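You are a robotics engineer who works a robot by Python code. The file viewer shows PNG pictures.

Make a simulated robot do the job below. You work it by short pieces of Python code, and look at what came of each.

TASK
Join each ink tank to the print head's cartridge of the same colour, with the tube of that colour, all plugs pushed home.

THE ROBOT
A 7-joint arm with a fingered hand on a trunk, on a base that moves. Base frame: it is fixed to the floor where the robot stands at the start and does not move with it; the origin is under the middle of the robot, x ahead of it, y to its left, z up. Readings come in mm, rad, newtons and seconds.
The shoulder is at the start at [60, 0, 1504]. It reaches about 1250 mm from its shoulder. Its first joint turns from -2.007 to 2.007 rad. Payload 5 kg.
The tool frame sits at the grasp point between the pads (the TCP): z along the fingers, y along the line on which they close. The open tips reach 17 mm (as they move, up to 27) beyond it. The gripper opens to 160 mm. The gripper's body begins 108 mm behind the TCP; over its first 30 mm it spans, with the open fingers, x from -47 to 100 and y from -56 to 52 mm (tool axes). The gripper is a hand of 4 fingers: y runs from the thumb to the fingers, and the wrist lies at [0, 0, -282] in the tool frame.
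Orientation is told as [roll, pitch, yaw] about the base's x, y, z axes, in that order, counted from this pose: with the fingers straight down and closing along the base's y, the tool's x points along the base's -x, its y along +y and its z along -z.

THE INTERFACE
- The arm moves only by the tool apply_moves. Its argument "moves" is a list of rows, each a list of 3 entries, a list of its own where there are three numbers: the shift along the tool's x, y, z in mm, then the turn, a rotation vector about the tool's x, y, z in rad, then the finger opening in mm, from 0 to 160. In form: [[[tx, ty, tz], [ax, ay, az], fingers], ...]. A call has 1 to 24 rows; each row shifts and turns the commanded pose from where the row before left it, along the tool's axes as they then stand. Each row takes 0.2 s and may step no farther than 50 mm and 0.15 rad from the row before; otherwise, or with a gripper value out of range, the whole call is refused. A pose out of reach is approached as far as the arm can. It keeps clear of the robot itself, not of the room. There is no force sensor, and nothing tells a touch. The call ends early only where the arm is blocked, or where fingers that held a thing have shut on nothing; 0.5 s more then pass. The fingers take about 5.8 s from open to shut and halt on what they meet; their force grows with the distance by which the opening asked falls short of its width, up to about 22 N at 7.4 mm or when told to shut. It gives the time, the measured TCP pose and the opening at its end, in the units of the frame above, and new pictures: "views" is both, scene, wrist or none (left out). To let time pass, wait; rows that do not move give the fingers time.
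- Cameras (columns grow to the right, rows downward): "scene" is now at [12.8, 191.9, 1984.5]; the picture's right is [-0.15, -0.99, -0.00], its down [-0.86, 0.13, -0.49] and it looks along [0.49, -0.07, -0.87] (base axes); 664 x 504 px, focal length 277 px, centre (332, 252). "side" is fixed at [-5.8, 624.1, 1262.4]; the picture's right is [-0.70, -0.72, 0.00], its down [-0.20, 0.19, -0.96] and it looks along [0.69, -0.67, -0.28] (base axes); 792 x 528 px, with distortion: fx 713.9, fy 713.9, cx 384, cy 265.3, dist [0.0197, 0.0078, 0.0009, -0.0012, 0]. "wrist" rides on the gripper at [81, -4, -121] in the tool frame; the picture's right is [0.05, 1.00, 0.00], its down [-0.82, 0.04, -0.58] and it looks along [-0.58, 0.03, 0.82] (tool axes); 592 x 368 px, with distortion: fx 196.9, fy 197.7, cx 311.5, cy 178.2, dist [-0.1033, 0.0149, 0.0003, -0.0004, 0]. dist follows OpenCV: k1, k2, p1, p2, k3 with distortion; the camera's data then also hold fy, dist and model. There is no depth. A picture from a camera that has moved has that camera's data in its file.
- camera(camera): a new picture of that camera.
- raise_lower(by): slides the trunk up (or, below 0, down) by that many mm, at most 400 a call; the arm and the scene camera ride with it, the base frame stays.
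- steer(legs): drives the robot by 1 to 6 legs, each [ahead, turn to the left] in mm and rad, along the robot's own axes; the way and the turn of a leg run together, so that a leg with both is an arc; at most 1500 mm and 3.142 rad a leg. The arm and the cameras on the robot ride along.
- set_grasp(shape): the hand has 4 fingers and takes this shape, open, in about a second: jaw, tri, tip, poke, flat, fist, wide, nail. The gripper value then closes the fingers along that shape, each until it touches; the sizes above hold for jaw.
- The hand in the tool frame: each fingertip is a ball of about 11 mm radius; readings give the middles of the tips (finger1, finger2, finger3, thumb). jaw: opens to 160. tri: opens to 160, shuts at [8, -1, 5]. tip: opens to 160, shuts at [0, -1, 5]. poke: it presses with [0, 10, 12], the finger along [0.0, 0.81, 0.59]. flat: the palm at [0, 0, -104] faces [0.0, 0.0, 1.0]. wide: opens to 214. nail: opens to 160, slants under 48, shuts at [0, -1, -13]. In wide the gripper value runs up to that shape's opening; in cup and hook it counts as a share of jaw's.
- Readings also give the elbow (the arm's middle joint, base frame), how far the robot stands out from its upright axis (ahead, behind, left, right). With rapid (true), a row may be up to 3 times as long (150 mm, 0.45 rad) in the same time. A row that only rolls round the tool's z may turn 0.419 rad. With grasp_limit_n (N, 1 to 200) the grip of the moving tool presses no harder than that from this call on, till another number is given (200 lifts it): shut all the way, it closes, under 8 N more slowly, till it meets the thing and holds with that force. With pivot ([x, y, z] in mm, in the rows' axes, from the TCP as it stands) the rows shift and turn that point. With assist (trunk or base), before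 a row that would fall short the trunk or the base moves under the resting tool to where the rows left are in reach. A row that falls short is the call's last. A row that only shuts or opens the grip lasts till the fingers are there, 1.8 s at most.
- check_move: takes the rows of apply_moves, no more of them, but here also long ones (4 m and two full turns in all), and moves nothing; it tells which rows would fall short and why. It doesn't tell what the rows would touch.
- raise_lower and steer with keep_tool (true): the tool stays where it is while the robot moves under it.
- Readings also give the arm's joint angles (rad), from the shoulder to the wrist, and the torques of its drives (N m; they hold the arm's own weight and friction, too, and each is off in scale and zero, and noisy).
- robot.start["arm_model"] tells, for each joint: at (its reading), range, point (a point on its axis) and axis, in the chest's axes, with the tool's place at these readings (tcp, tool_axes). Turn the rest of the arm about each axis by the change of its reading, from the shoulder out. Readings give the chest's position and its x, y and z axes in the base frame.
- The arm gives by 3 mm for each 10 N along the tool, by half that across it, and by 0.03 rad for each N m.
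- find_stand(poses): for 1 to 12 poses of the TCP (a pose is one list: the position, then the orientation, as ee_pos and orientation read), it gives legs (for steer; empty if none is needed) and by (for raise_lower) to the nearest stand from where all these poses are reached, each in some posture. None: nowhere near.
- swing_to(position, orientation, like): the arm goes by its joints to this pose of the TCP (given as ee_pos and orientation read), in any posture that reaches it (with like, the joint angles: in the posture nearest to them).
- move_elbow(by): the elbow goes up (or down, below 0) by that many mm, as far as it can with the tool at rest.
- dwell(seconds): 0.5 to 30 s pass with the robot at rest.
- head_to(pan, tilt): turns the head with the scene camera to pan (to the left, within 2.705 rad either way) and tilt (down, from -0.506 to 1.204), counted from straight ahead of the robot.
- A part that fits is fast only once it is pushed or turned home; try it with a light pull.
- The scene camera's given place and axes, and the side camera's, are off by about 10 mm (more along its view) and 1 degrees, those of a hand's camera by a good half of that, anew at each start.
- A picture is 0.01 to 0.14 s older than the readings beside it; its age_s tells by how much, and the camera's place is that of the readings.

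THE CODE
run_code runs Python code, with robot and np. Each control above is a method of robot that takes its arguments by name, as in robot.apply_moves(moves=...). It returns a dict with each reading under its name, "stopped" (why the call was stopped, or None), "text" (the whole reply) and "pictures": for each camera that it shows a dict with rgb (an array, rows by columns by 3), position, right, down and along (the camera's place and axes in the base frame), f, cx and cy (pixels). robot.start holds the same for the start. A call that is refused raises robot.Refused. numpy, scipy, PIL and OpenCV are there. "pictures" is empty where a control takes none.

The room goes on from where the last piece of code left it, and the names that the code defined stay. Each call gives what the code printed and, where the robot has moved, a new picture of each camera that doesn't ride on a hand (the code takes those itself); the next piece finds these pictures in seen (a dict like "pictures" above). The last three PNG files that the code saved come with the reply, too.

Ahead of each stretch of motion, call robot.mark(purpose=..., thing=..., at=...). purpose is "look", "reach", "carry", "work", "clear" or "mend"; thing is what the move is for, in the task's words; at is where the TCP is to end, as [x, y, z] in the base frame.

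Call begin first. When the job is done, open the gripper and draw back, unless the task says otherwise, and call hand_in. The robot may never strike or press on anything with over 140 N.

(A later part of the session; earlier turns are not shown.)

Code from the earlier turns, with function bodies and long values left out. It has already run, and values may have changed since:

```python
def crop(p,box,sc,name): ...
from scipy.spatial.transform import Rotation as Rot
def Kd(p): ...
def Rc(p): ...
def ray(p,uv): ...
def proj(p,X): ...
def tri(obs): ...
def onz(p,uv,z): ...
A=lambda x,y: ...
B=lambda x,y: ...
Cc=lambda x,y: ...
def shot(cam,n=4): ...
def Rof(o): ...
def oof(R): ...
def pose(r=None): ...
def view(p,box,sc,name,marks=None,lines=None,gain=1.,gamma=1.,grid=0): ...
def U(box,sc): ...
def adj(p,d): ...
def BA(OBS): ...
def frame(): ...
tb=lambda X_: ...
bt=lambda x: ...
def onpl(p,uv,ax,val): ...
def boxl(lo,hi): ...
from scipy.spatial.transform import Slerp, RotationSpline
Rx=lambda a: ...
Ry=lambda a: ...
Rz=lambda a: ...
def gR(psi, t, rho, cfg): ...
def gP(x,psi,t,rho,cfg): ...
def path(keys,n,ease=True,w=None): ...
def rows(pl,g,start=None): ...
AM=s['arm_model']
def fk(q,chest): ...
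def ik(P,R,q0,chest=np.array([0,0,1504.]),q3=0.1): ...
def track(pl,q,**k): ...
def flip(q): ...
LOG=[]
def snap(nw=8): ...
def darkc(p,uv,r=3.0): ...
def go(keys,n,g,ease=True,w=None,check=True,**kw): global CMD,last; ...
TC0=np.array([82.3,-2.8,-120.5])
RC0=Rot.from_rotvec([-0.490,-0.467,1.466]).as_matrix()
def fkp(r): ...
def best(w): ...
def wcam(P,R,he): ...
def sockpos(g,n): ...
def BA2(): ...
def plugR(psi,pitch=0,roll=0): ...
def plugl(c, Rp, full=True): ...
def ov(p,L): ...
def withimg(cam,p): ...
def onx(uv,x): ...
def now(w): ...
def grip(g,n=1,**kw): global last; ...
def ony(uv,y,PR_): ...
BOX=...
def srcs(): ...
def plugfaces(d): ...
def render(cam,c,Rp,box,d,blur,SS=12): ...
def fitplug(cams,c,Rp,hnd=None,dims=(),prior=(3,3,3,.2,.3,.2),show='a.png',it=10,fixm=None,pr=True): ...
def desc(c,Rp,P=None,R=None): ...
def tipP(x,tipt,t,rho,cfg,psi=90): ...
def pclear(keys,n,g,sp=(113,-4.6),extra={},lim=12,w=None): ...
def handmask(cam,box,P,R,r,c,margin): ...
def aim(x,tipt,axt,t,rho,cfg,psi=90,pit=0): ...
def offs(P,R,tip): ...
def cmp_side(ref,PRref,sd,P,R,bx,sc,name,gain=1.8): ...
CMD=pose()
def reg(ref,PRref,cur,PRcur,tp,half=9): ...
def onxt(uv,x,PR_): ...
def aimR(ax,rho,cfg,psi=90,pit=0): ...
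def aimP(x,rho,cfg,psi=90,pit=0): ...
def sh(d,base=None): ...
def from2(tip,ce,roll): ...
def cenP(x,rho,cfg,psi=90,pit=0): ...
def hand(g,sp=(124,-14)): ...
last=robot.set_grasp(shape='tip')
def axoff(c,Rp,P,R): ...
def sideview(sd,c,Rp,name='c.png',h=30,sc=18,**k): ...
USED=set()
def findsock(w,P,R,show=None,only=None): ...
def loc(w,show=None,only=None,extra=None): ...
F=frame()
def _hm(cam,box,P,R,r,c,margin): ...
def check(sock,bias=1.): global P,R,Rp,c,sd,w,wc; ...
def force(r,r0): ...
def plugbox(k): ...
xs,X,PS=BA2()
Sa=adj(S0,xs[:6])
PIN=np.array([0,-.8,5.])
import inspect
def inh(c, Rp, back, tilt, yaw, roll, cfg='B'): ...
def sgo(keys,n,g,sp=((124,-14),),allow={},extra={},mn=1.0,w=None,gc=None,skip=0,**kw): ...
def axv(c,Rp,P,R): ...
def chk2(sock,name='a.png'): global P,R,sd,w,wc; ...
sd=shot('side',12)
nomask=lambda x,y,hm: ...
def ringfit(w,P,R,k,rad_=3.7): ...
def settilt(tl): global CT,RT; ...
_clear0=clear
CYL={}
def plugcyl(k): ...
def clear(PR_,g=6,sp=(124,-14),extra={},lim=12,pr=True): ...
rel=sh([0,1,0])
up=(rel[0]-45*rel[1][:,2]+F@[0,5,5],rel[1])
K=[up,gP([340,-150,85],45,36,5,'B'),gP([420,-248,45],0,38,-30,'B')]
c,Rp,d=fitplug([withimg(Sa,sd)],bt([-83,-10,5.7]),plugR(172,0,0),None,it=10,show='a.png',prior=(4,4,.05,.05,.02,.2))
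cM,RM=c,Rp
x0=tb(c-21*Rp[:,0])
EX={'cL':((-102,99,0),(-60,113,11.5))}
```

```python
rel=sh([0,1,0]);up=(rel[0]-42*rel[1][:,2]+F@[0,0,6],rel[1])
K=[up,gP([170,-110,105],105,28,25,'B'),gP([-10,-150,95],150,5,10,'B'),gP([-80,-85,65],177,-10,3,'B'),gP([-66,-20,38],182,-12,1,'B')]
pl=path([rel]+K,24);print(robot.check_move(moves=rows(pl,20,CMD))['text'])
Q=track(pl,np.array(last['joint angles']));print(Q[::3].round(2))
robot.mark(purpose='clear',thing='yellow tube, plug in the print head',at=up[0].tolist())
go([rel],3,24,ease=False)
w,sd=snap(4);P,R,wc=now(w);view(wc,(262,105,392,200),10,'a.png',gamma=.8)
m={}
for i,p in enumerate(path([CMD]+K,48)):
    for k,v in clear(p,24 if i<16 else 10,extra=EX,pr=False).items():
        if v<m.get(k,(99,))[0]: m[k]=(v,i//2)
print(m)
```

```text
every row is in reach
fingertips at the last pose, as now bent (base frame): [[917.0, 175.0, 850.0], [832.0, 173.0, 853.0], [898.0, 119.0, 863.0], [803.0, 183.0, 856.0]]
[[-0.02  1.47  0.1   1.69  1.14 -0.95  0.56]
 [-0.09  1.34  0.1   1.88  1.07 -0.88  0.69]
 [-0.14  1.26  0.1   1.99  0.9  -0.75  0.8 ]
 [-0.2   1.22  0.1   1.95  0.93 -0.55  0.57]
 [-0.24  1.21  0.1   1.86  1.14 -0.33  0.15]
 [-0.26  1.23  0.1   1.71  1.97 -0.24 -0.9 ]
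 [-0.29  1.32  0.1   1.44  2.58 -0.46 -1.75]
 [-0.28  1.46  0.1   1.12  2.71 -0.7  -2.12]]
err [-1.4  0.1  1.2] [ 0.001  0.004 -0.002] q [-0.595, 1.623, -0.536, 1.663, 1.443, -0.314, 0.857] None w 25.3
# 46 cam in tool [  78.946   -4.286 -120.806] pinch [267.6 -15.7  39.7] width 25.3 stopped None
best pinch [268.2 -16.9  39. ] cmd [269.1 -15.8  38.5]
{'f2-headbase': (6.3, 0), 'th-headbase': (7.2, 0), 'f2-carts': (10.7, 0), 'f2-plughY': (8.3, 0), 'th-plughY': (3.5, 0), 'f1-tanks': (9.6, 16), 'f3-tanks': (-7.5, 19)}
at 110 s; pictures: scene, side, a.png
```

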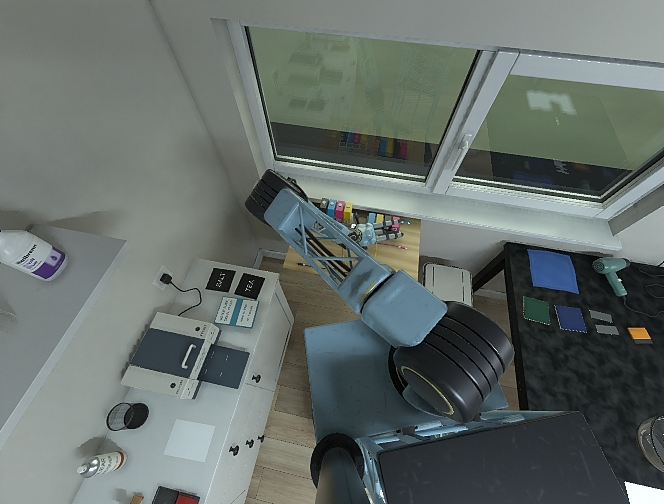

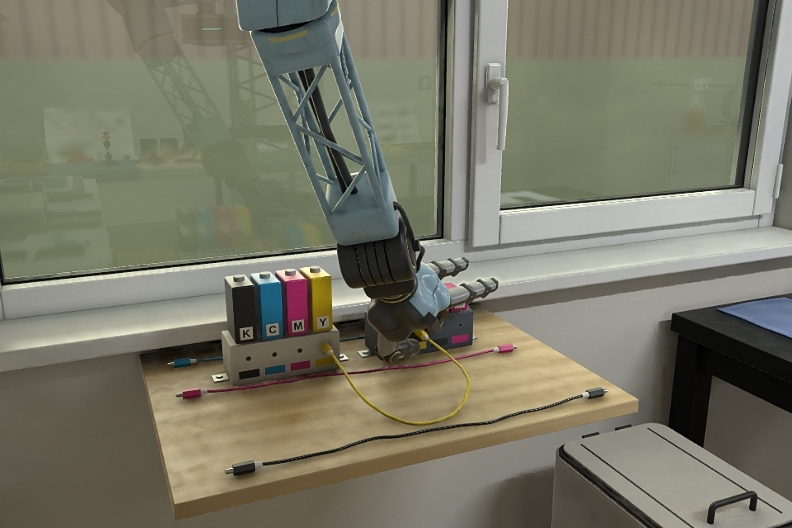

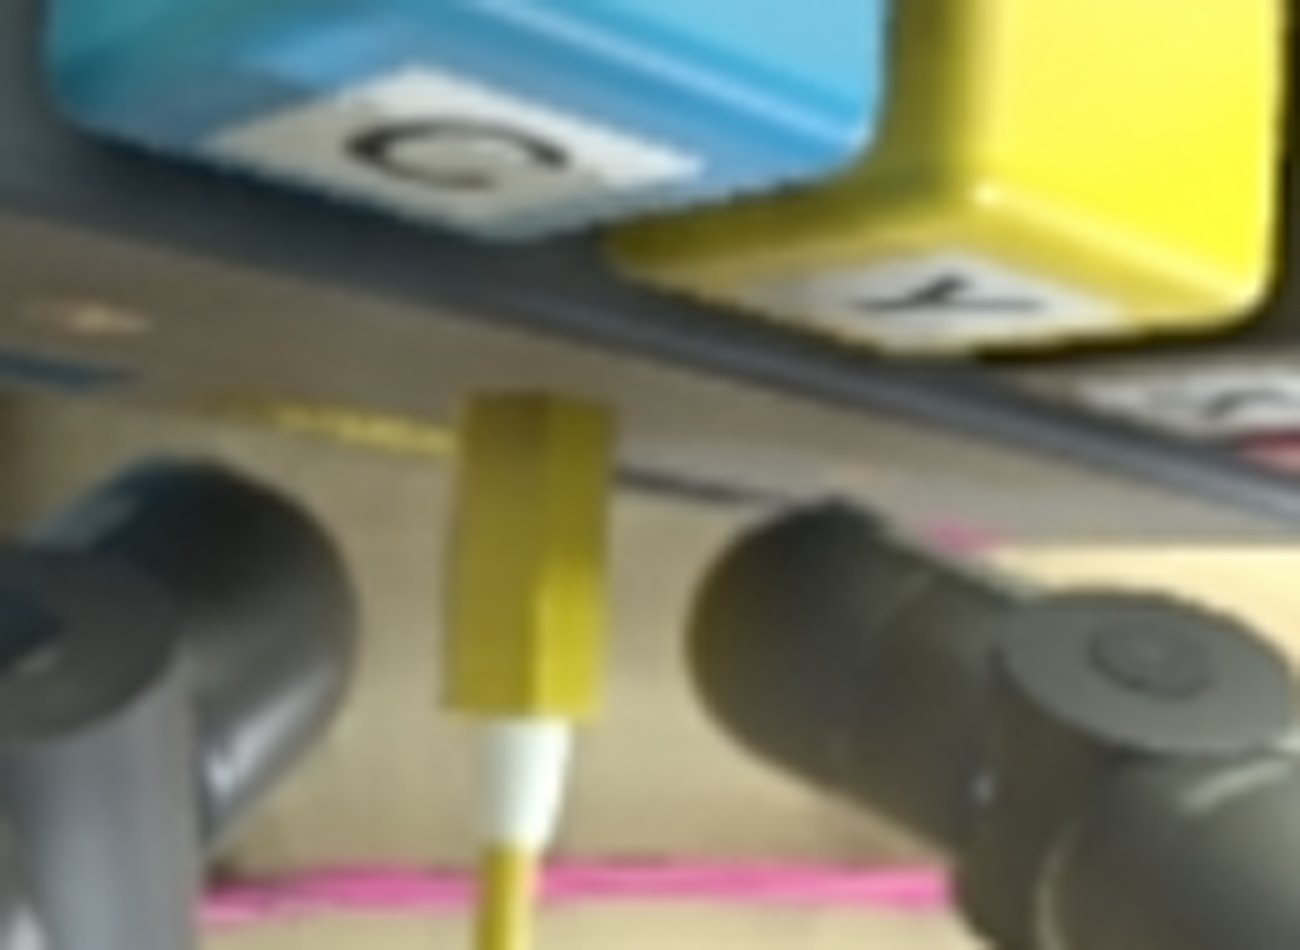

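```python
K=[up,gP([170,-120,105],108,28,25,'B'),gP([-5,-165,95],155,5,10,'B'),gP([-78,-125,70],182,-10,3,'B'),gP([-66,-20,38],182,-12,1,'B')]
robot.mark(purpose='reach',thing='magenta tube, plug for the tank',at=K[-1][0].tolist())
sgo(K,24,[24]*8+[12]*16,extra=EX,mn=3)
w,sd=snap(8);P,R,wc=loc(w,'c.png');print(tb(np.array(last['elbow'])))
c,Rp,d=fitplug([wc,withimg(Sa,sd)],cM,RM,(P,R,last),it=10,show='a.png',prior=(4,4,1,.1,.02,.2));desc(c,Rp,P,R)
LN=lambda a,b:bt(np.linspace(a,b,30))
view(wc,(0,0,592,368),2.6,'b.png',gamma=.8,lines=ov(wc,[LN([-138,-150,0],[-138,170,0]),LN([-160,128,24],[0,128,24]),LN([-160,128,54],[0,128,54]),LN([-24,0,62],[-24,68,62]),LN([-24,0,0],[-24,0,62])]));
```

```text
{'f2-headbase': (6.4, 0), 'th-headbase': (7.4, 0), 'f2-plughY': (8.4, 0), 'th-plughY': (3.5, 0)}
err [-3.1  0.3  1.3] [0.002 0.003 0.004] q [-0.398, 1.545, -0.211, 0.972, 0.07, 0.752, 0.663] None w 11.2
# 47 cam in tool [  79.141   -5.908 -121.165] pinch [-69.1 -19.7  39.3] width 11.2 stopped None
no sockets
[  32.102 -297.225  659.183]
cost 1008.8 3864 px [861, 425] dx [-0.048  0.387  0.585 -0.096 -0.042  0.076] sd [0.04  0.032 0.05  0.009 0.003 0.002]
plug [-83.23  -9.98   6.33] tip [-104.17   -8.32    6.67] psi 175.5 pitch 0.9 roll -0.0
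  in tool [21.76 10.07 35.06] tip [42.13 12.39 30.51] tilt -12.5 yaw 6.3
at 115 s; pictures: scene, side, a.png, b.png
```

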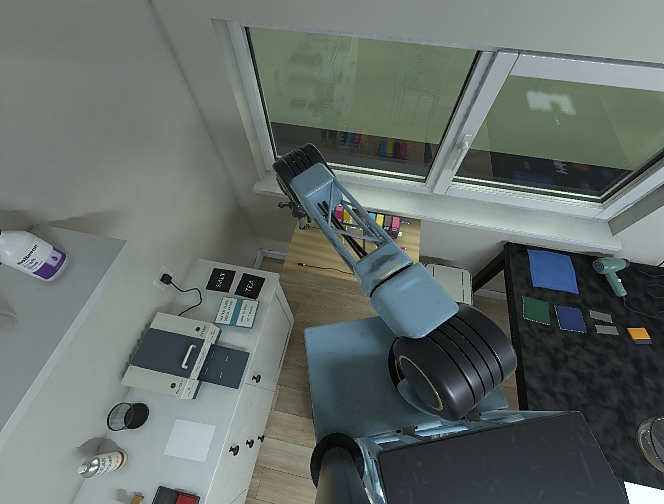

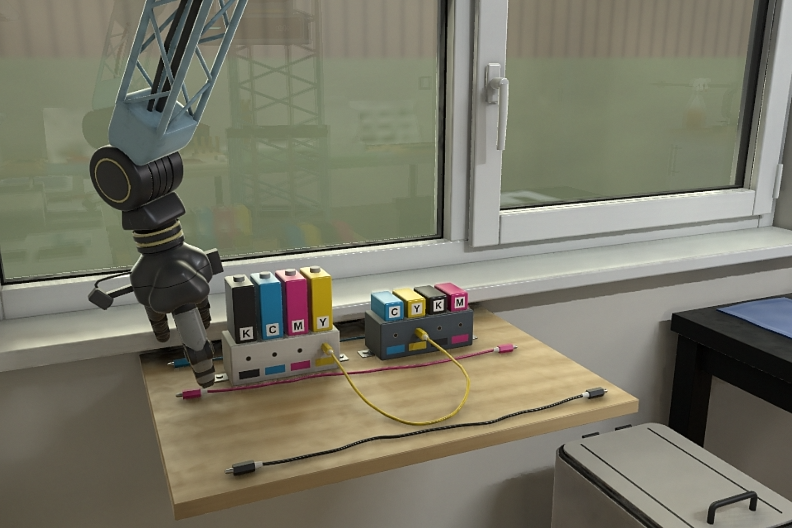

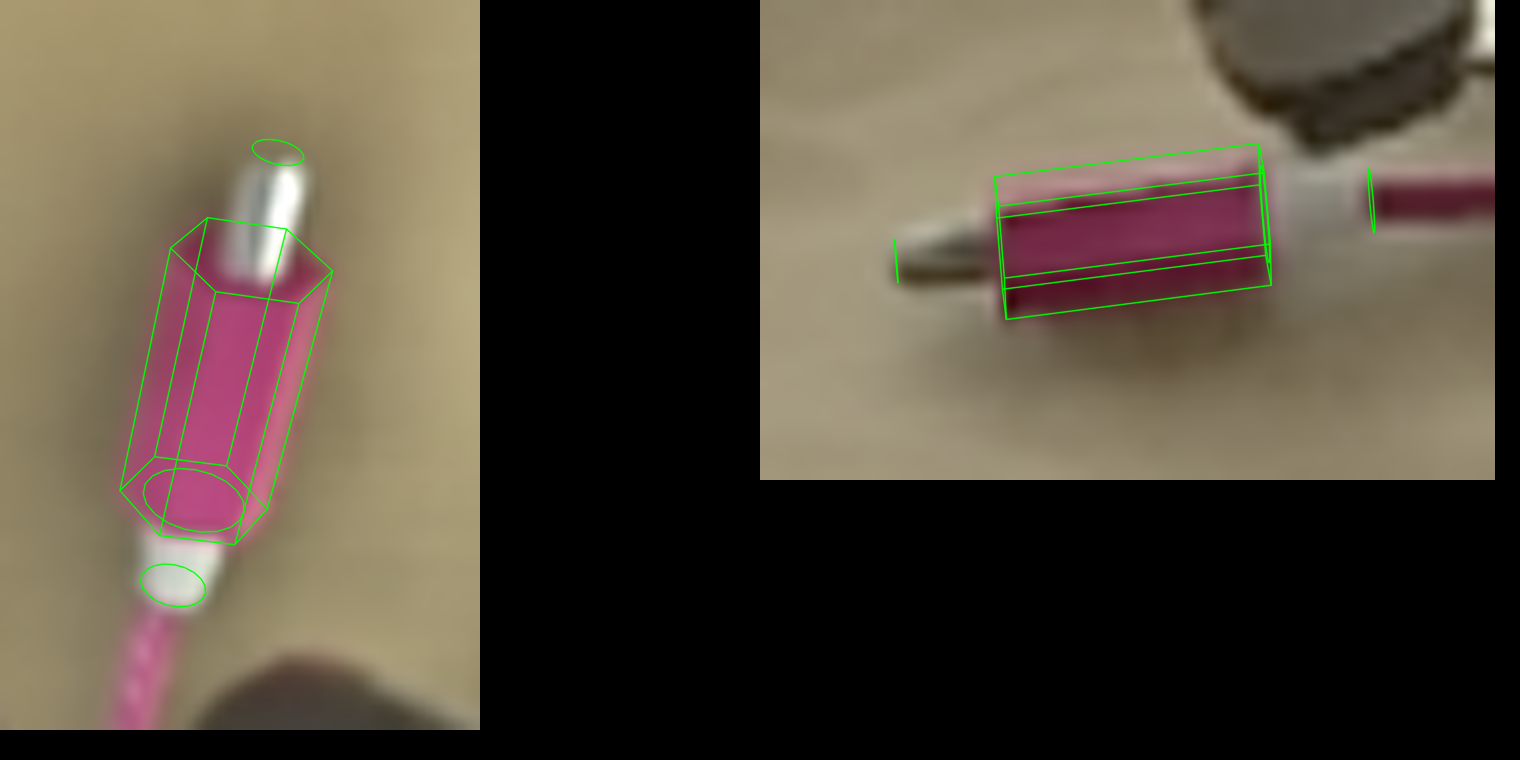

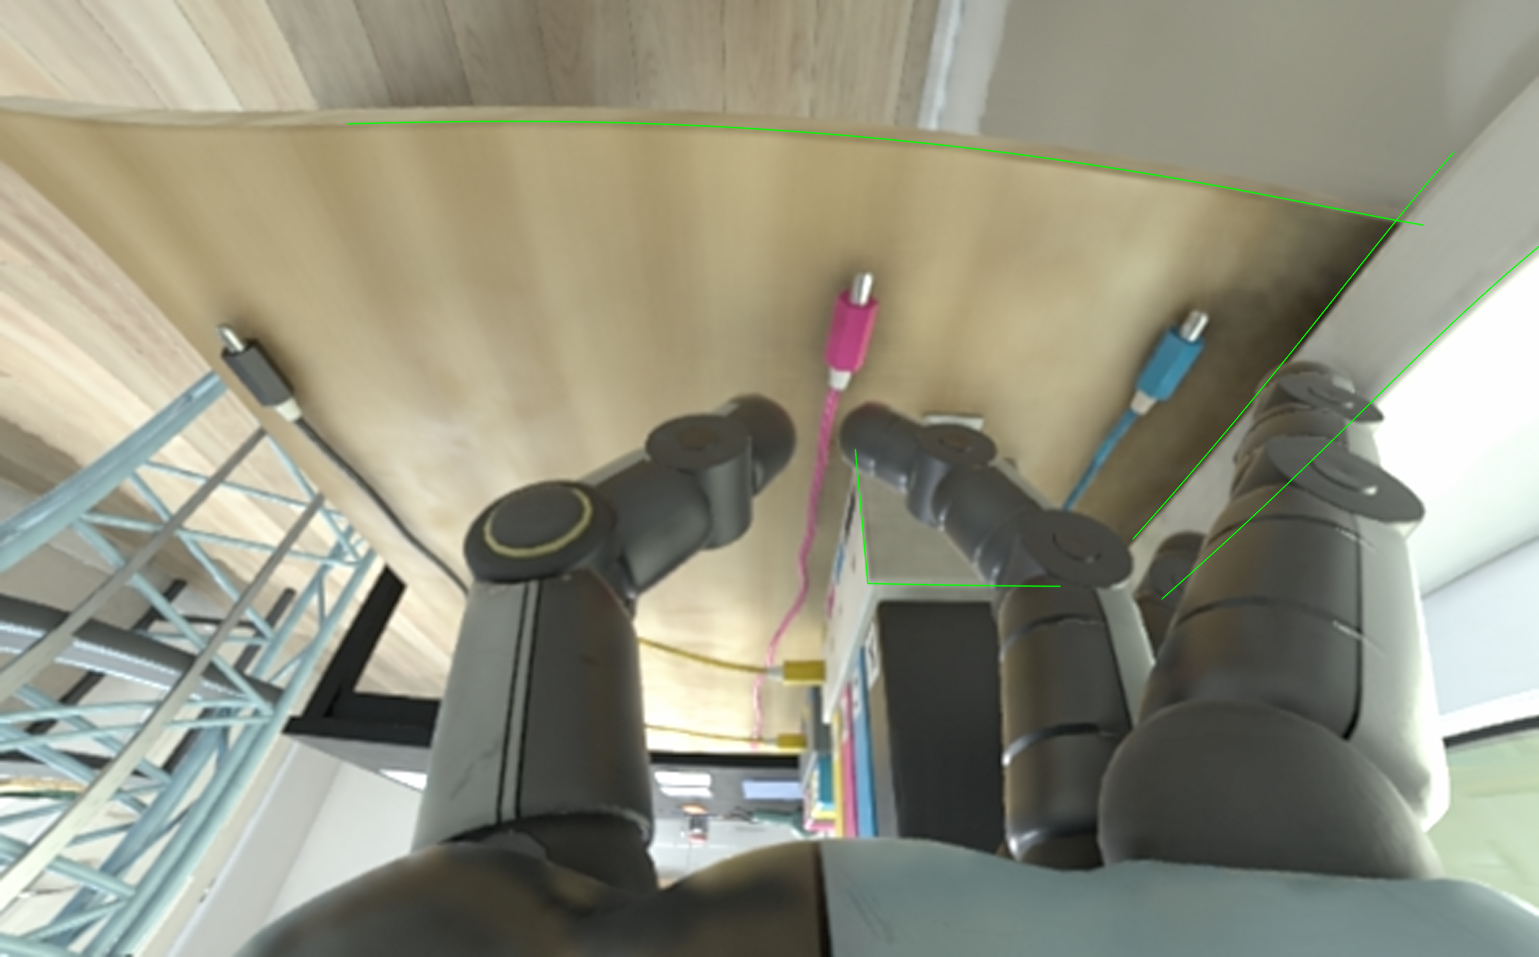

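```python
OFF=offs(P,R,PIN);print(OFF)
OFF=OFF+[0,0,.4]
K=[gP(np.array(x)+OFF,ps,t,rho,'B') for x,ps,t,rho in(([-61.5,-12.5,20],182,-12,1),([-61.5,-11.8,13],182,-12,1),([-72,-11.5,13],182,-10,1),([-122,-13,13],180,14,0))]
robot.mark(purpose='carry',thing='magenta tube, plug for the tank',at=K[-1][0].tolist())
def sgo2(keys,n,g,off,**kw):
    # clearance on the path as it will really be (commanded less the offset)
    global CMD
    ck={k:kw.pop(k) for k in('sp','allow','extra','mn','gc','skip') if k in kw}
    m={};pl=path([CMD]+list(keys),n*2,w=kw.get('w'));gs=np.repeat(g,2) if np.ndim(g) else [g]*len(pl)
    for i,(p,gg) in enumerate(zip(pl,gs)):
        if i<2*ck.get('skip',0):continue
        for s_ in ck.get('sp',((124,-14),)):
            for k,v in clear(sh(-np.array(off),p),ck.get('gc') or gg,s_,ck.get('extra',{}),8,False).items():
                if v<m.get(k,(99,))[0]: m[k]=(v,i//2)
    print(m);bad={k:v for k,v in m.items() if v[0]<ck.get('allow',{}).get(k,ck.get('mn',1))}
    if bad: raise Exception('clearance %s'%bad)
    return go(keys,n,g,**kw)
sgo2(K,18,4.5,OFF,extra=EX,mn=.5,w=[3,2,2,9])
w,sd=snap(8);P,R,wc=now(w);print(last['fingertips'])
view(wc,(240,90,400,230),7,'b.png',gamma=.8,lines=ov(wc,[LN([-138,-150,0],[-138,170,0])]))
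view(withimg(Sa,sd),(110,350,230,430),12,'c.png',gamma=.8);
```

```text
[ 1.715  0.879 -2.034]
{'f3-sill': (3.3, 6), 'f1-sill': (4.7, 11), 'f2-table': (1.0, 13), 'th-table': (0.7, 5), 'f1-cL': (5.2, 5), 'f3-cL': (1.7, 17), 'box-tanks': (7.5, 17)}
err [1. 0. 4.] [ 0.003 -0.001  0.001] q [-0.129, 1.545, 0.141, 1.051, 0.173, 0.44, 0.34] None w 4.8
# 48 cam in tool [  80.906   -5.443 -119.735] pinch [-119.2  -12.1   15.3] width 4.8 stopped None
best pinch [-118.5  -13.    15. ] cmd [-120.3  -12.1   11.4]
[[29.0, 124.9, -15.5], [0.3, 12.2, 5.2], [-29.9, 124.6, -15.4], [0.2, -14.8, 4.1]]
at 119 s; pictures: scene, side, b.png, c.png
```

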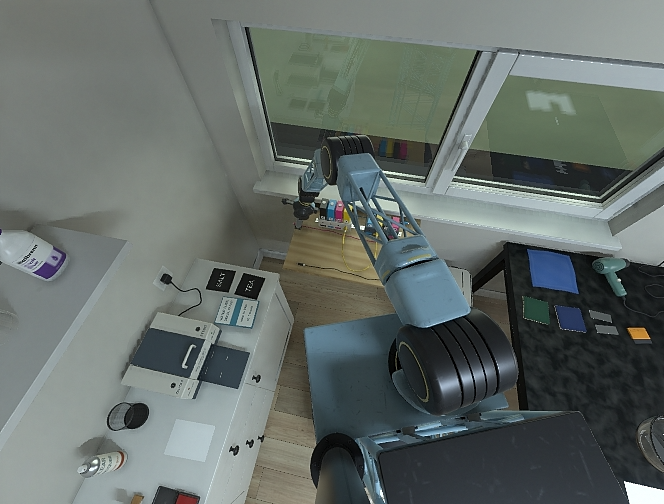

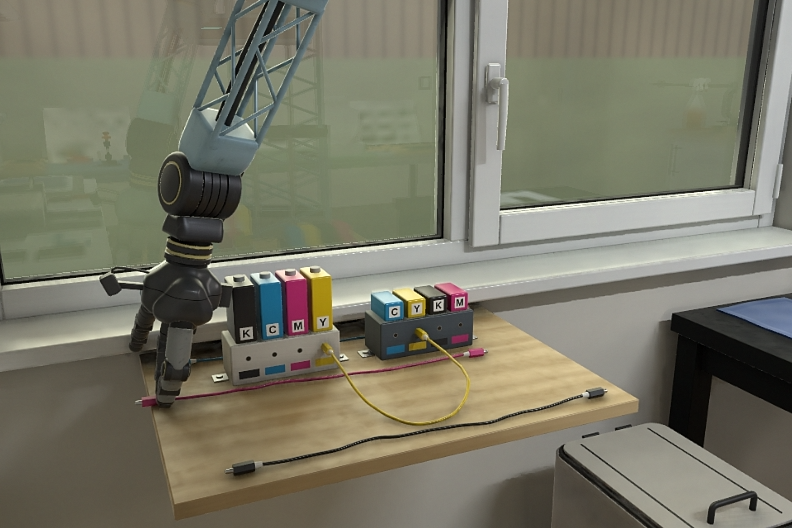

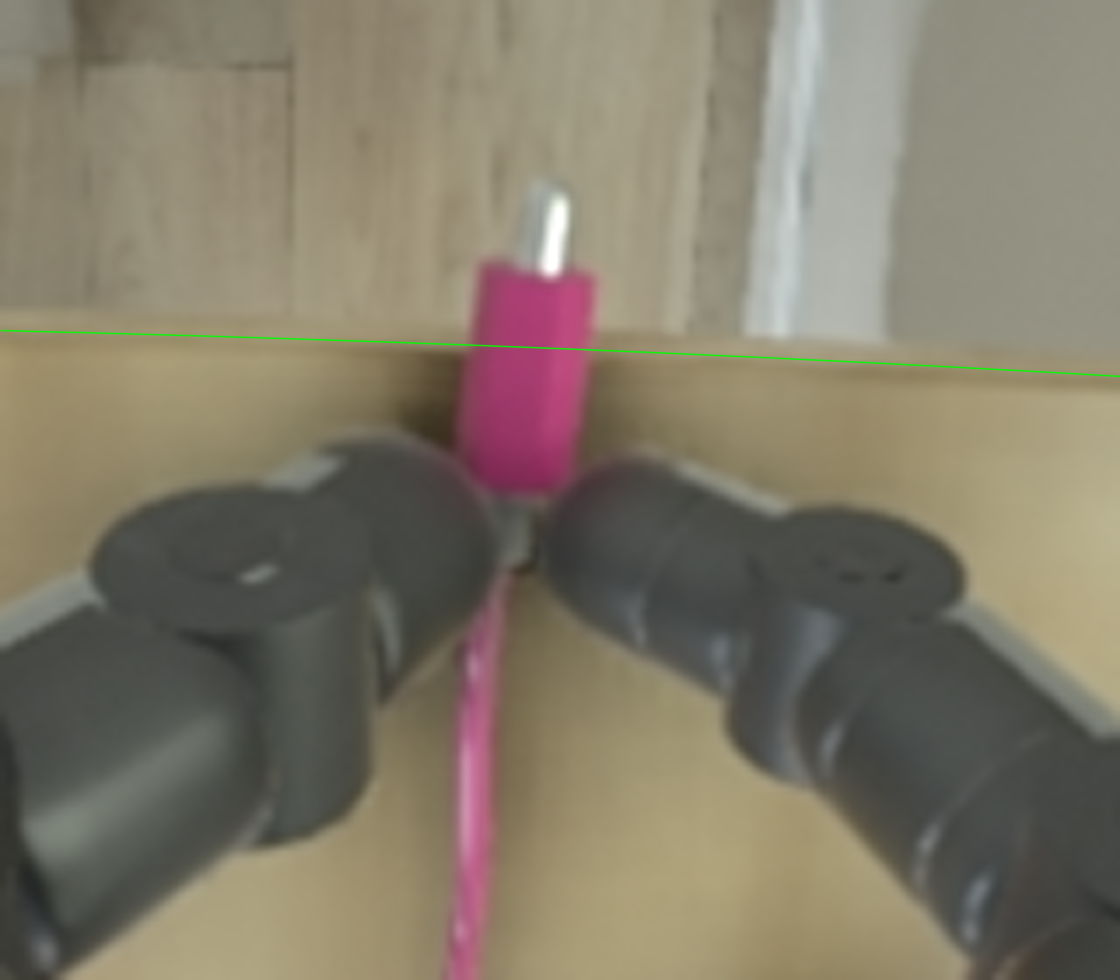

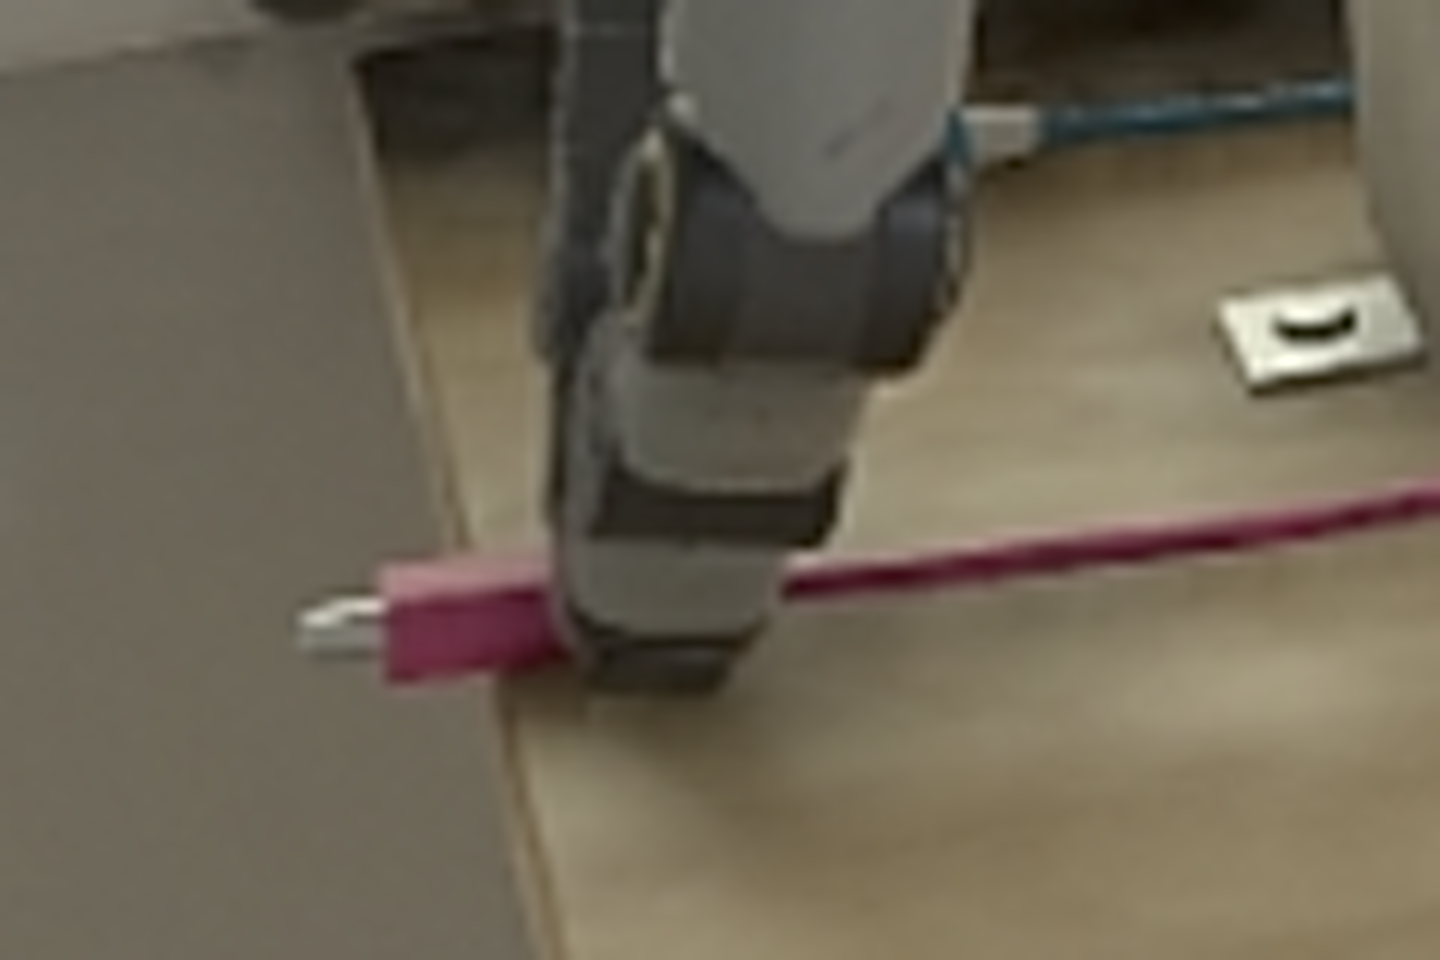

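```python
c,Rp,d=fitplug([wc,withimg(Sa,sd)],bt([-136,-12,5.7]),plugR(178,0,0),(P,R,last),it=10,show='a.png',prior=(4,4,1,.1,.1,.2));desc(c,Rp,P,R);axoff(c,Rp,P,R)
c1,Rp1,d=fitplug([withimg(Sa,sd)],c,Rp,(P,R,last),it=10,show=None,prior=(4,.3,2,.1,.1,.02));desc(c1,Rp1,P,R)
for i in (47,48):
    r=LOG[i][0]['r'];w_=LOG[i][0];P1,R1=pose(r);P2,R2=fkp(r);R3=Rc(w_)@RC0.T;P3=w_['position']-R3@TC0
    print([tb(p+r_@PIN).round(1) for p,r_ in((P1,R1),(P2,R2),(P3,R3))],r['joint torques'],r['chest position'])
```

```text
cost 949.8 3354 px [839, 277] dx [ 0.084  0.162  0.986 -0.217 -0.057 -0.023] sd [0.042 0.031 0.079 0.011 0.006 0.002]
plug [-136.09  -12.16    6.69] tip [-157.02  -11.08    7.93] psi 177.0 pitch 3.4 roll -12.4
  in tool [15.09  0.05 17.29] tip [35.71  1.15 21.08] tilt 10.4 yaw 3.0
  pinch is 17.0 behind the middle; plug axis -9.3 deeper (+) than the pads; side 0.4
cost 324.2 891 px [295] dx [ 1.149 -0.03  -0.082  0.014  0.035  0.018] sd [0.147 0.238 0.213 0.018 0.009 0.011]
plug [-137.24  -12.05    6.68] tip [-158.21  -11.18    7.14] psi 177.6 pitch 1.2 roll -11.6
  in tool [16.2   0.16 17.57] tip [36.68  1.05 22.14] tilt 12.6 yaw 2.4
[array([-69.1, -19.7,  39.3]), array([-68. , -20.4,  40.3]), array([-66.1, -22.6,  40.5])] [3.53, -56.61, -0.34, -8.33, -0.94, -0.09, -0.39] [0.4, 0.3, 1506.3]
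[array([-119.2,  -12.1,   15.3]), array([-118.5,  -12.2,   15.3]), array([-117.7,  -14.6,   14.4])] [1.5, -50.2, 5.87, -8.66, -0.31, -1.09, -0.41] [-1.3, 0.1, 1506.3]
at 119 s; pictures: a.png
```

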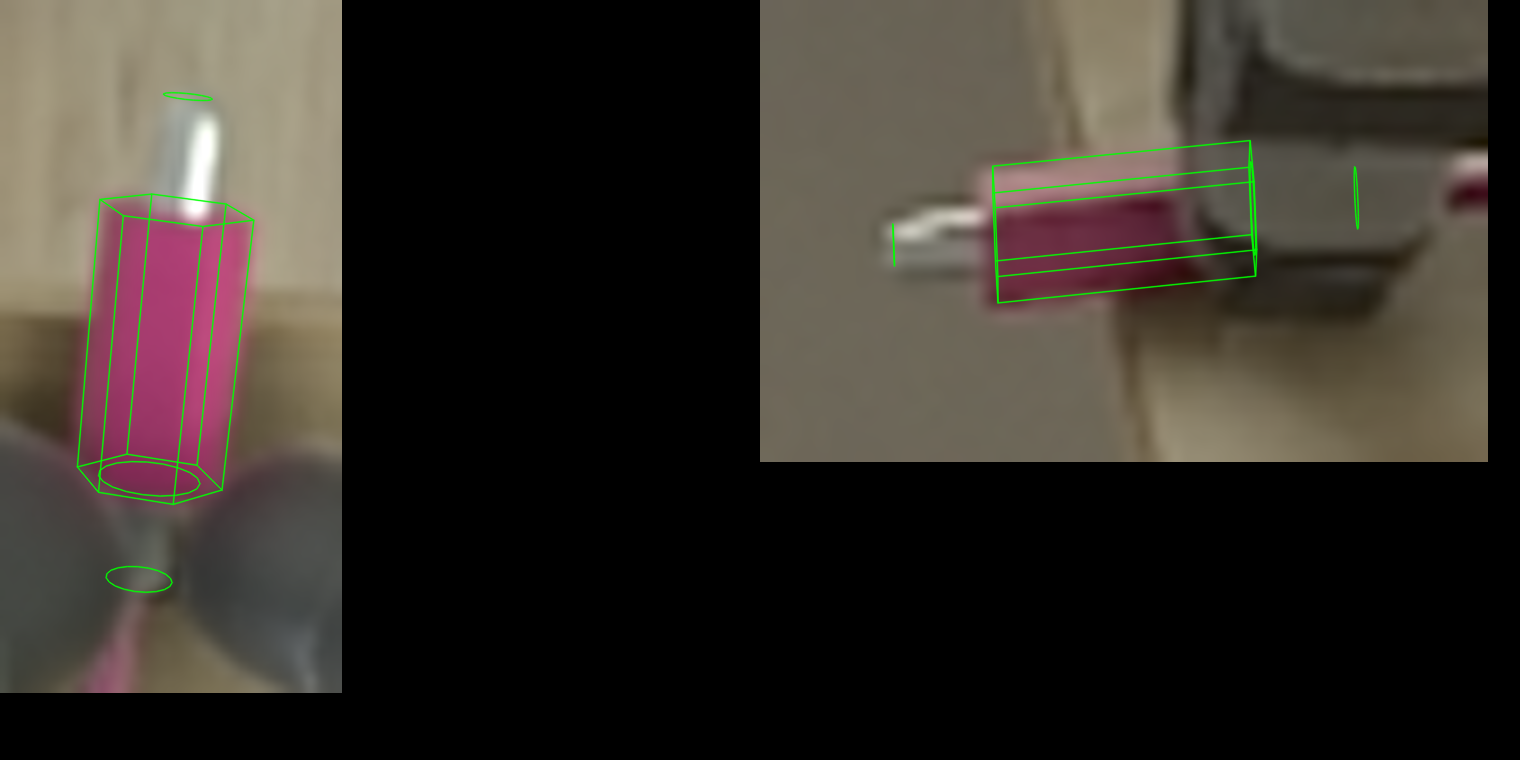

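```python
K=[gP([-126,-12.2,12.5],180,16,0,'B'),gP([-138,-12.3,12.5],180,20,0,'B'),gP([-141.5,-12.3,12],180,21,0,'B'),gP([-145,-12.3,10.6],180,22,0,'B')]
sgo2(K,8,[4.5]*4+[1.2]*4,[1.5,.8,-1.6],extra=EX,mn=-.5,w=[2,4,1.3,1.5])
w,sd=snap(8);P,R,wc=now(w);print(last['fingertips'])
view(wc,(240,90,400,230),7,'b.png',gamma=.8,lines=ov(wc,[LN([-138,-150,0],[-138,170,0])]))
view(withimg(Sa,sd),(100,360,220,440),12,'c.png',gamma=.8);
```

```text
{'box-tanks': (7.3, 0), 'f2-table': (1.2, 0), 'th-table': (1.1, 0), 'f1-sill': (5.1, 0), 'f3-sill': (5.1, 0), 'f3-cL': (-0.4, 4), 'f3-table': (7.6, 7)}
err [-1.2 -1.4  0.5] [-0.004  0.002  0.   ] q [-0.035, 1.581, 0.291, 1.058, 0.182, 0.354, 0.213] None w 0.1
# 49 cam in tool [  81.287   -4.295 -122.097] pinch [-146.2  -13.6   11.1] width 0.1 stopped None
best pinch [-145.1  -13.1   11.8] cmd [-145.   -12.3   10.6]
[[30.0, 110.5, -4.4], [-0.2, 8.5, 6.6], [-30.4, 110.4, -4.3], [-0.8, -10.8, 4.2]]
at 123 s; pictures: scene, side, b.png, c.png
```

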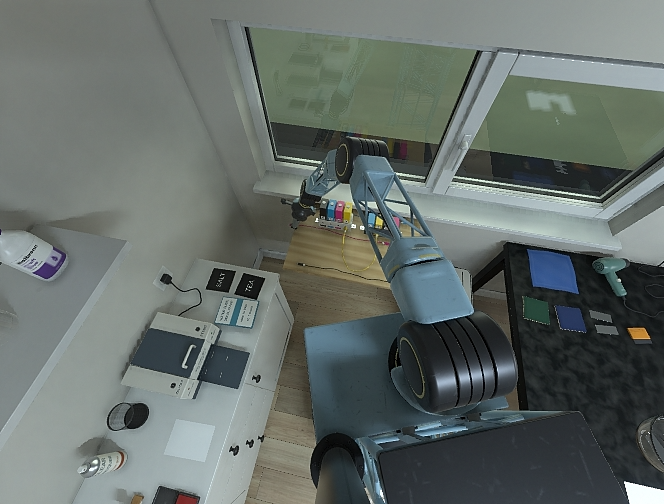

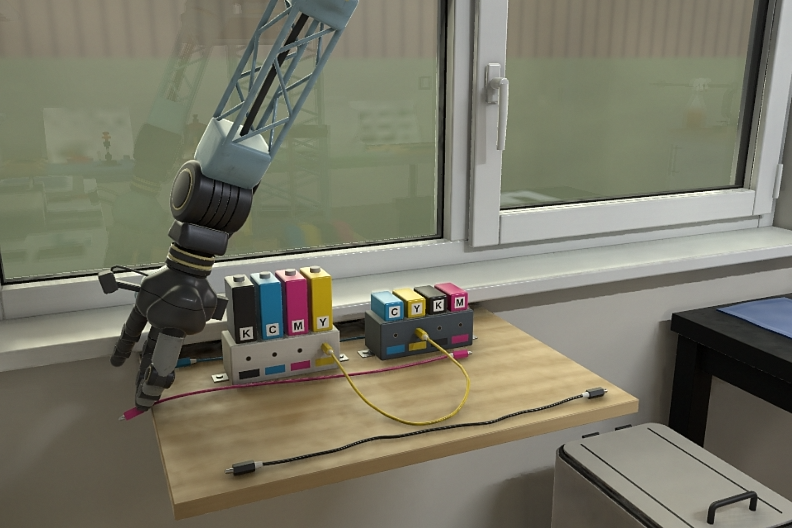

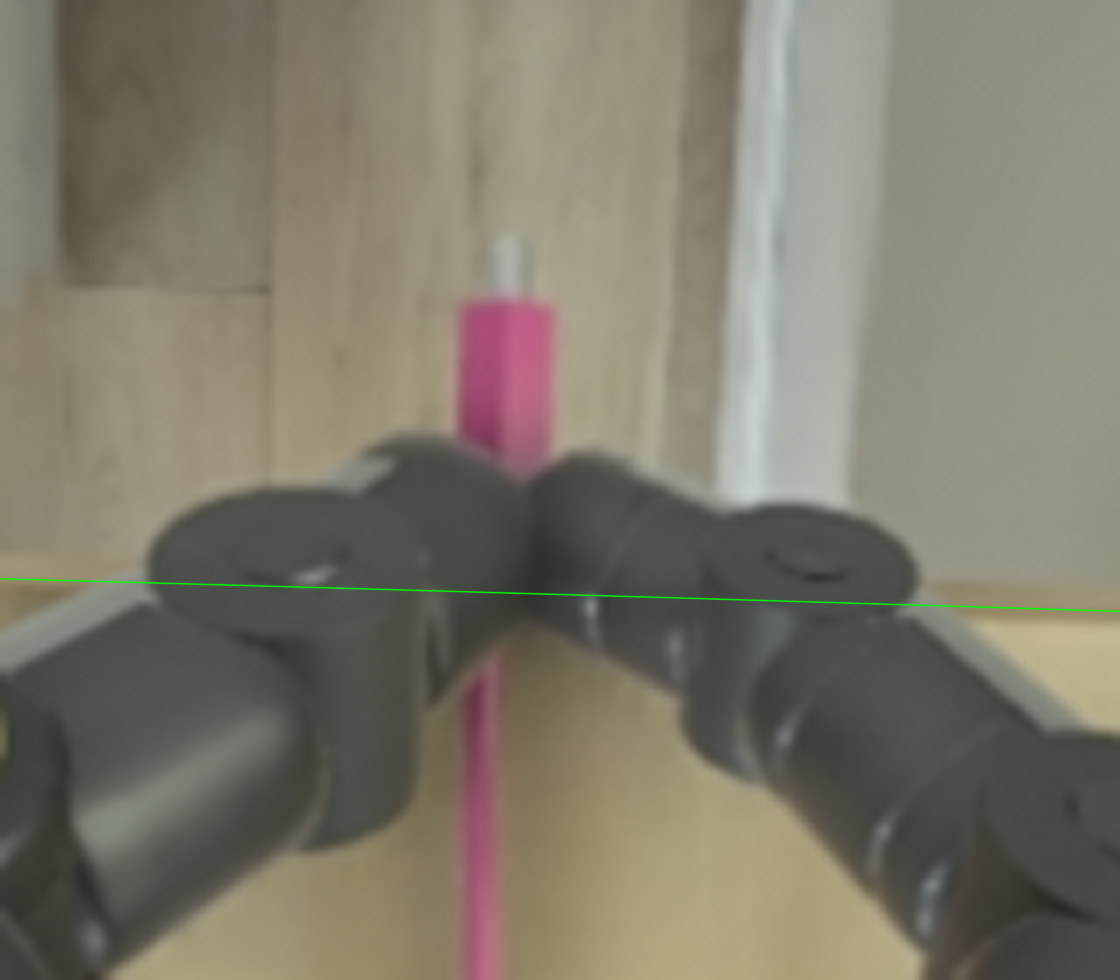

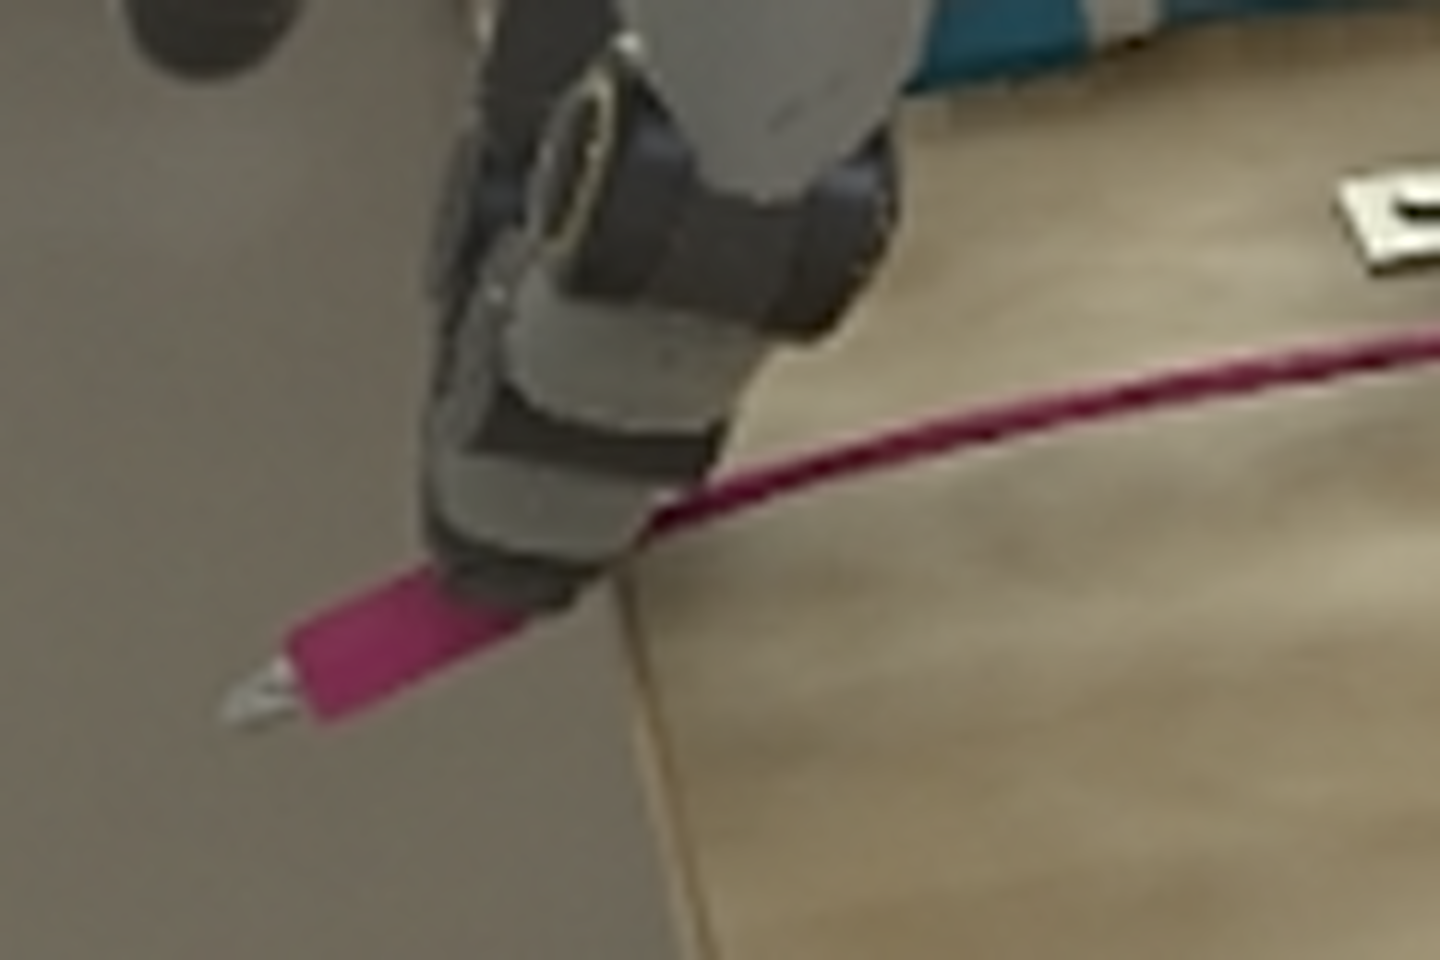

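```python
us=U((100,360),12);uw_=U((240,90),7)
tp,e=tri([(wc,uw_(510,240)),(Sa,us(222,718))]);print(tb(tp),e)
Rp=plugR(181,-19,30);c=tp-21*Rp[:,0]
c,Rp,d=fitplug([wc,withimg(Sa,sd)],c,Rp,(P,R,last),it=10,show='a.png',prior=(4,4,3,.2,.2,.2));desc(c,Rp,P,R);axoff(c,Rp,P,R)
cM,RM=c,Rp
a=Rp[:,0]@F;R00=plugR(np.degrees(np.arctan2(a[1],a[0])),np.degrees(np.arcsin(a[2])),0)
for back in(4,5.5):
  for tilt in(35,42):
    for yaw in(0,-10):
      for roll in(5,10):
        T=inh(c,R00,back,tilt,yaw,roll);print(back,tilt,yaw,roll,tb(T[0]+T[1]@PIN).round(1),clear(T,14,extra=EX,lim=6,pr=False),clear(T,11,(110,-4),extra=EX,lim=1,pr=False))
```

```text
[-179.693  -13.836  -11.475] [0.8, 0.8]
cost 442.7 2400 px [504, 294] dx [-0.775  0.45  -0.813  0.038 -0.016 -0.029] sd [0.059 0.094 0.088 0.015 0.007 0.008]
plug [-158.94  -14.27   -4.84] tip [-178.79  -13.92  -11.69] psi 179.0 pitch -19.0 roll 29.6
  in tool [ 6.56 -2.13 25.54] tip [22.38 -1.9  39.34] tilt 41.1 yaw 0.6
  pinch is 18.4 behind the middle; plug axis -11.1 deeper (+) than the pads; side -2.0
4 35 0 5 [-155.2  -14.3   -3.5] {'f2-table': 5.0, 'th-table': 1.2, 'f3-table': 5.8} {'f3-table': -5.0}
4 35 0 10 [-155.2  -14.3   -3.5] {'th-table': -0.2} {'th-table': -0.0}
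4 35 -10 5 [-155.2  -14.3   -3.5] {'f2-table': 1.8, 'th-table': 4.5, 'f3-cL': 0.5} {'f3-table': 0.6, 'f3-cL': 0.1}
4 35 -10 10 [-155.2  -14.3   -3.5] {'f2-table': 2.9, 'th-table': 3.1} {}
4 42 0 5 [-155.2  -14.3   -3.5] {'f2-table': 4.1, 'th-table': -0.2, 'f3-table': 1.6} {'th-table': -0.1, 'f3-table': -8.8}
4 42 0 10 [-155.2  -14.3   -3.5] {'f2-table': 5.5, 'th-table': -1.8} {'th-table': -1.7, 'f3-table': 0.4}
4 42 -10 5 [-155.2  -14.3   -3.5] {'f2-table': 1.0, 'th-table': 2.8, 'f3-cL': -3.7} {'f3-table': -3.2, 'f3-cL': -0.3}
4 42 -10 10 [-155.2  -14.3   -3.5] {'f2-table': 2.4, 'th-table': 1.1} {}
5.5 35 0 5 [-153.7  -14.4   -3. ] {'f2-table': 3.8, 'th-table': 0.0} {'th-table': 0.1, 'f3-table': -4.5}
5.5 35 0 10 [-153.7  -14.4   -3. ] {'f2-table': 4.9, 'th-table': -1.2} {'th-table': -1.1}
5.5 35 -10 5 [-153.7  -14.4   -3. ] {'f2-table': 0.6, 'th-table': 3.3, 'f3-cL': 1.0} {'f2-table': 0.7, 'f3-cL': -0.5}
5.5 35 -10 10 [-153.7  -14.4   -3. ] {'f2-table': 1.9, 'th-table': 1.9} {}
5.5 42 0 5 [-153.7  -14.4   -3. ] {'f2-table': 3.0, 'th-table': -1.2, 'f3-table': 2.0, 'f3-cL': 5.8} {'th-table': -1.2, 'f3-table': -8.3}
5.5 42 0 10 [-153.7  -14.4   -3. ] {'f2-table': 4.4, 'th-table': -2.9} {'th-table': -2.7, 'f3-table': 0.9}
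5.5 42 -10 5 [-153.7  -14.4   -3. ] {'f2-table': 0.0, 'th-table': 1.7, 'f3-cL': -3.2} {'f2-table': 0.1, 'f3-table': -2.7, 'f3-cL': -1.0}
5.5 42 -10 10 [-153.7  -14.4   -3. ] {'f2-table': 1.3, 'th-table': 0.0} {'th-table': -0.0}
at 123 s; pictures: a.png
```

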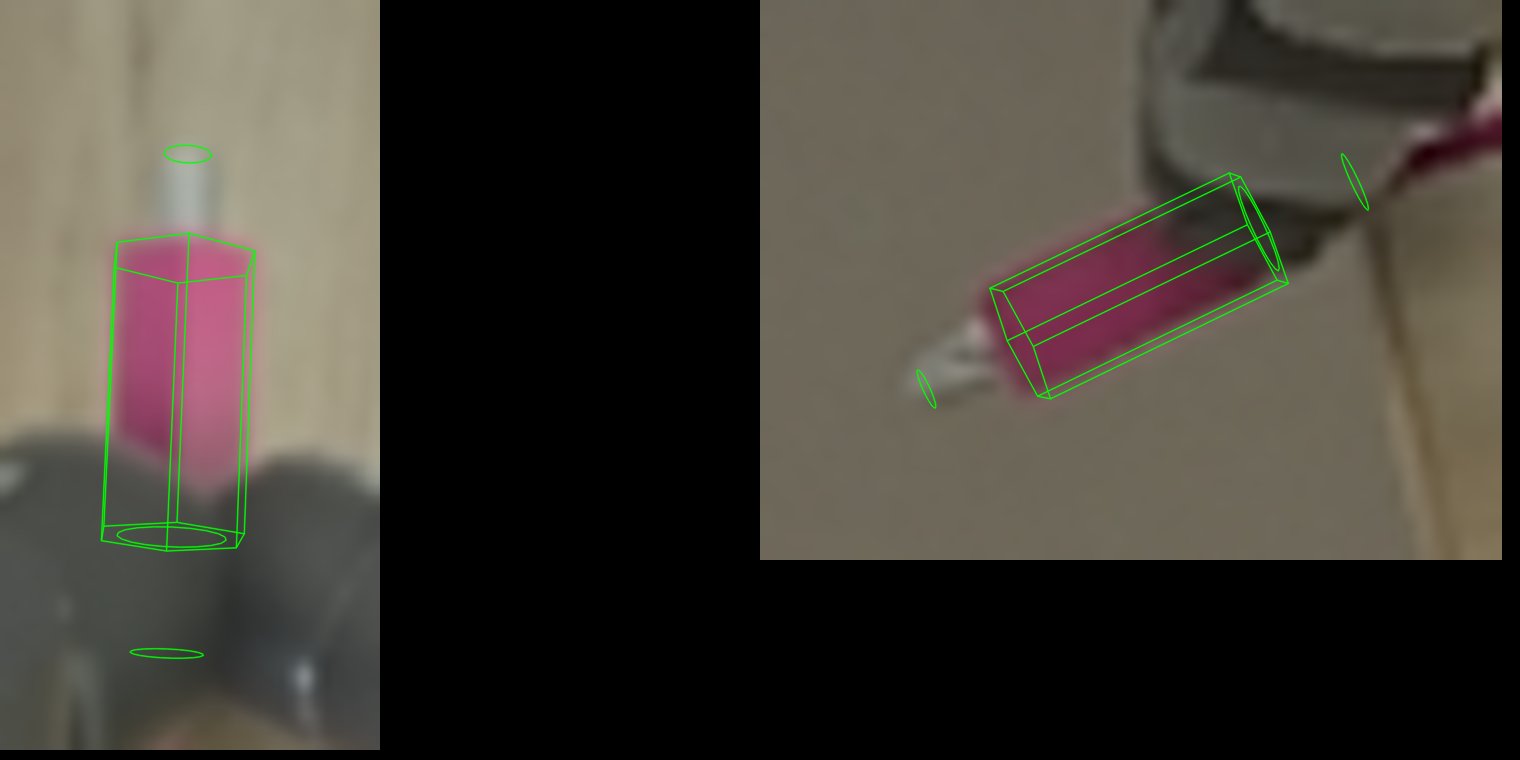

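```python
OFF=np.array([.2,.8,-1.2])
T=sh(OFF+[-.5,0,1.5],inh(cM,R00,3.5,40,-7,9));K1=(T[0]+F@[3.5,.5,10.5],Slerp([0,1],Rot.from_matrix([CMD[1],T[1]]))(.6).as_matrix())
robot.mark(purpose='reach',thing='magenta tube, plug for the tank',at=T[0].tolist())
sgo2([K1,T],9,17,OFF,extra=EX,mn=.5,w=[1.3,1],skip=1)
w,sd=snap(8);P,R,wc=now(w);print(last['fingertips'])
c,Rp,d=fitplug([wc,withimg(Sa,sd)],cM,RM,(P,R,last),it=12,show='a.png',prior=(4,4,3,.2,.2,.2));desc(c,Rp,P,R);axoff(c,Rp,P,R)
```

```text
{'f2-table': (3.6, 1), 'th-table': (2.0, 1), 'f1-sill': (6.3, 1), 'f3-sill': (6.6, 1), 'f3-cL': (2.3, 1)}
err [ 0.7 -0.7  0.5] [ 0.004 -0.003 -0.   ] q [-0.119, 1.557, 0.22, 1.175, 0.216, 0.059, 0.284] None w 17.3
# 50 cam in tool [  81.376   -5.869 -120.097] pinch [-155.2  -14.2   -2.9] width 17.3 stopped None
best pinch [-154.7  -14.8   -2.9] cmd [-155.9  -13.5   -3.4]
[[30.1, 124.7, -14.8], [0.7, 18.8, 6.0], [-30.0, 123.6, -12.8], [-0.4, -21.3, 4.8]]
cost 867.1 3363 px [981, 138] dx [ 1.085 -0.663  0.168 -0.179 -0.114  0.089] sd [0.054 0.11  0.104 0.009 0.007 0.006]
plug [-159.89  -13.6    -5.38] tip [-180.5   -13.85   -9.36] psi -179.3 pitch -10.9 roll 21.3
  in tool [ 3.93 -0.45  9.33] tip [21.69 -3.11 20.21] tilt 31.2 yaw -7.3
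  pinch is 5.5 behind the middle; plug axis -1.6 deeper (+) than the pads; side -0.2
at 126 s; pictures: scene, side, a.png
```

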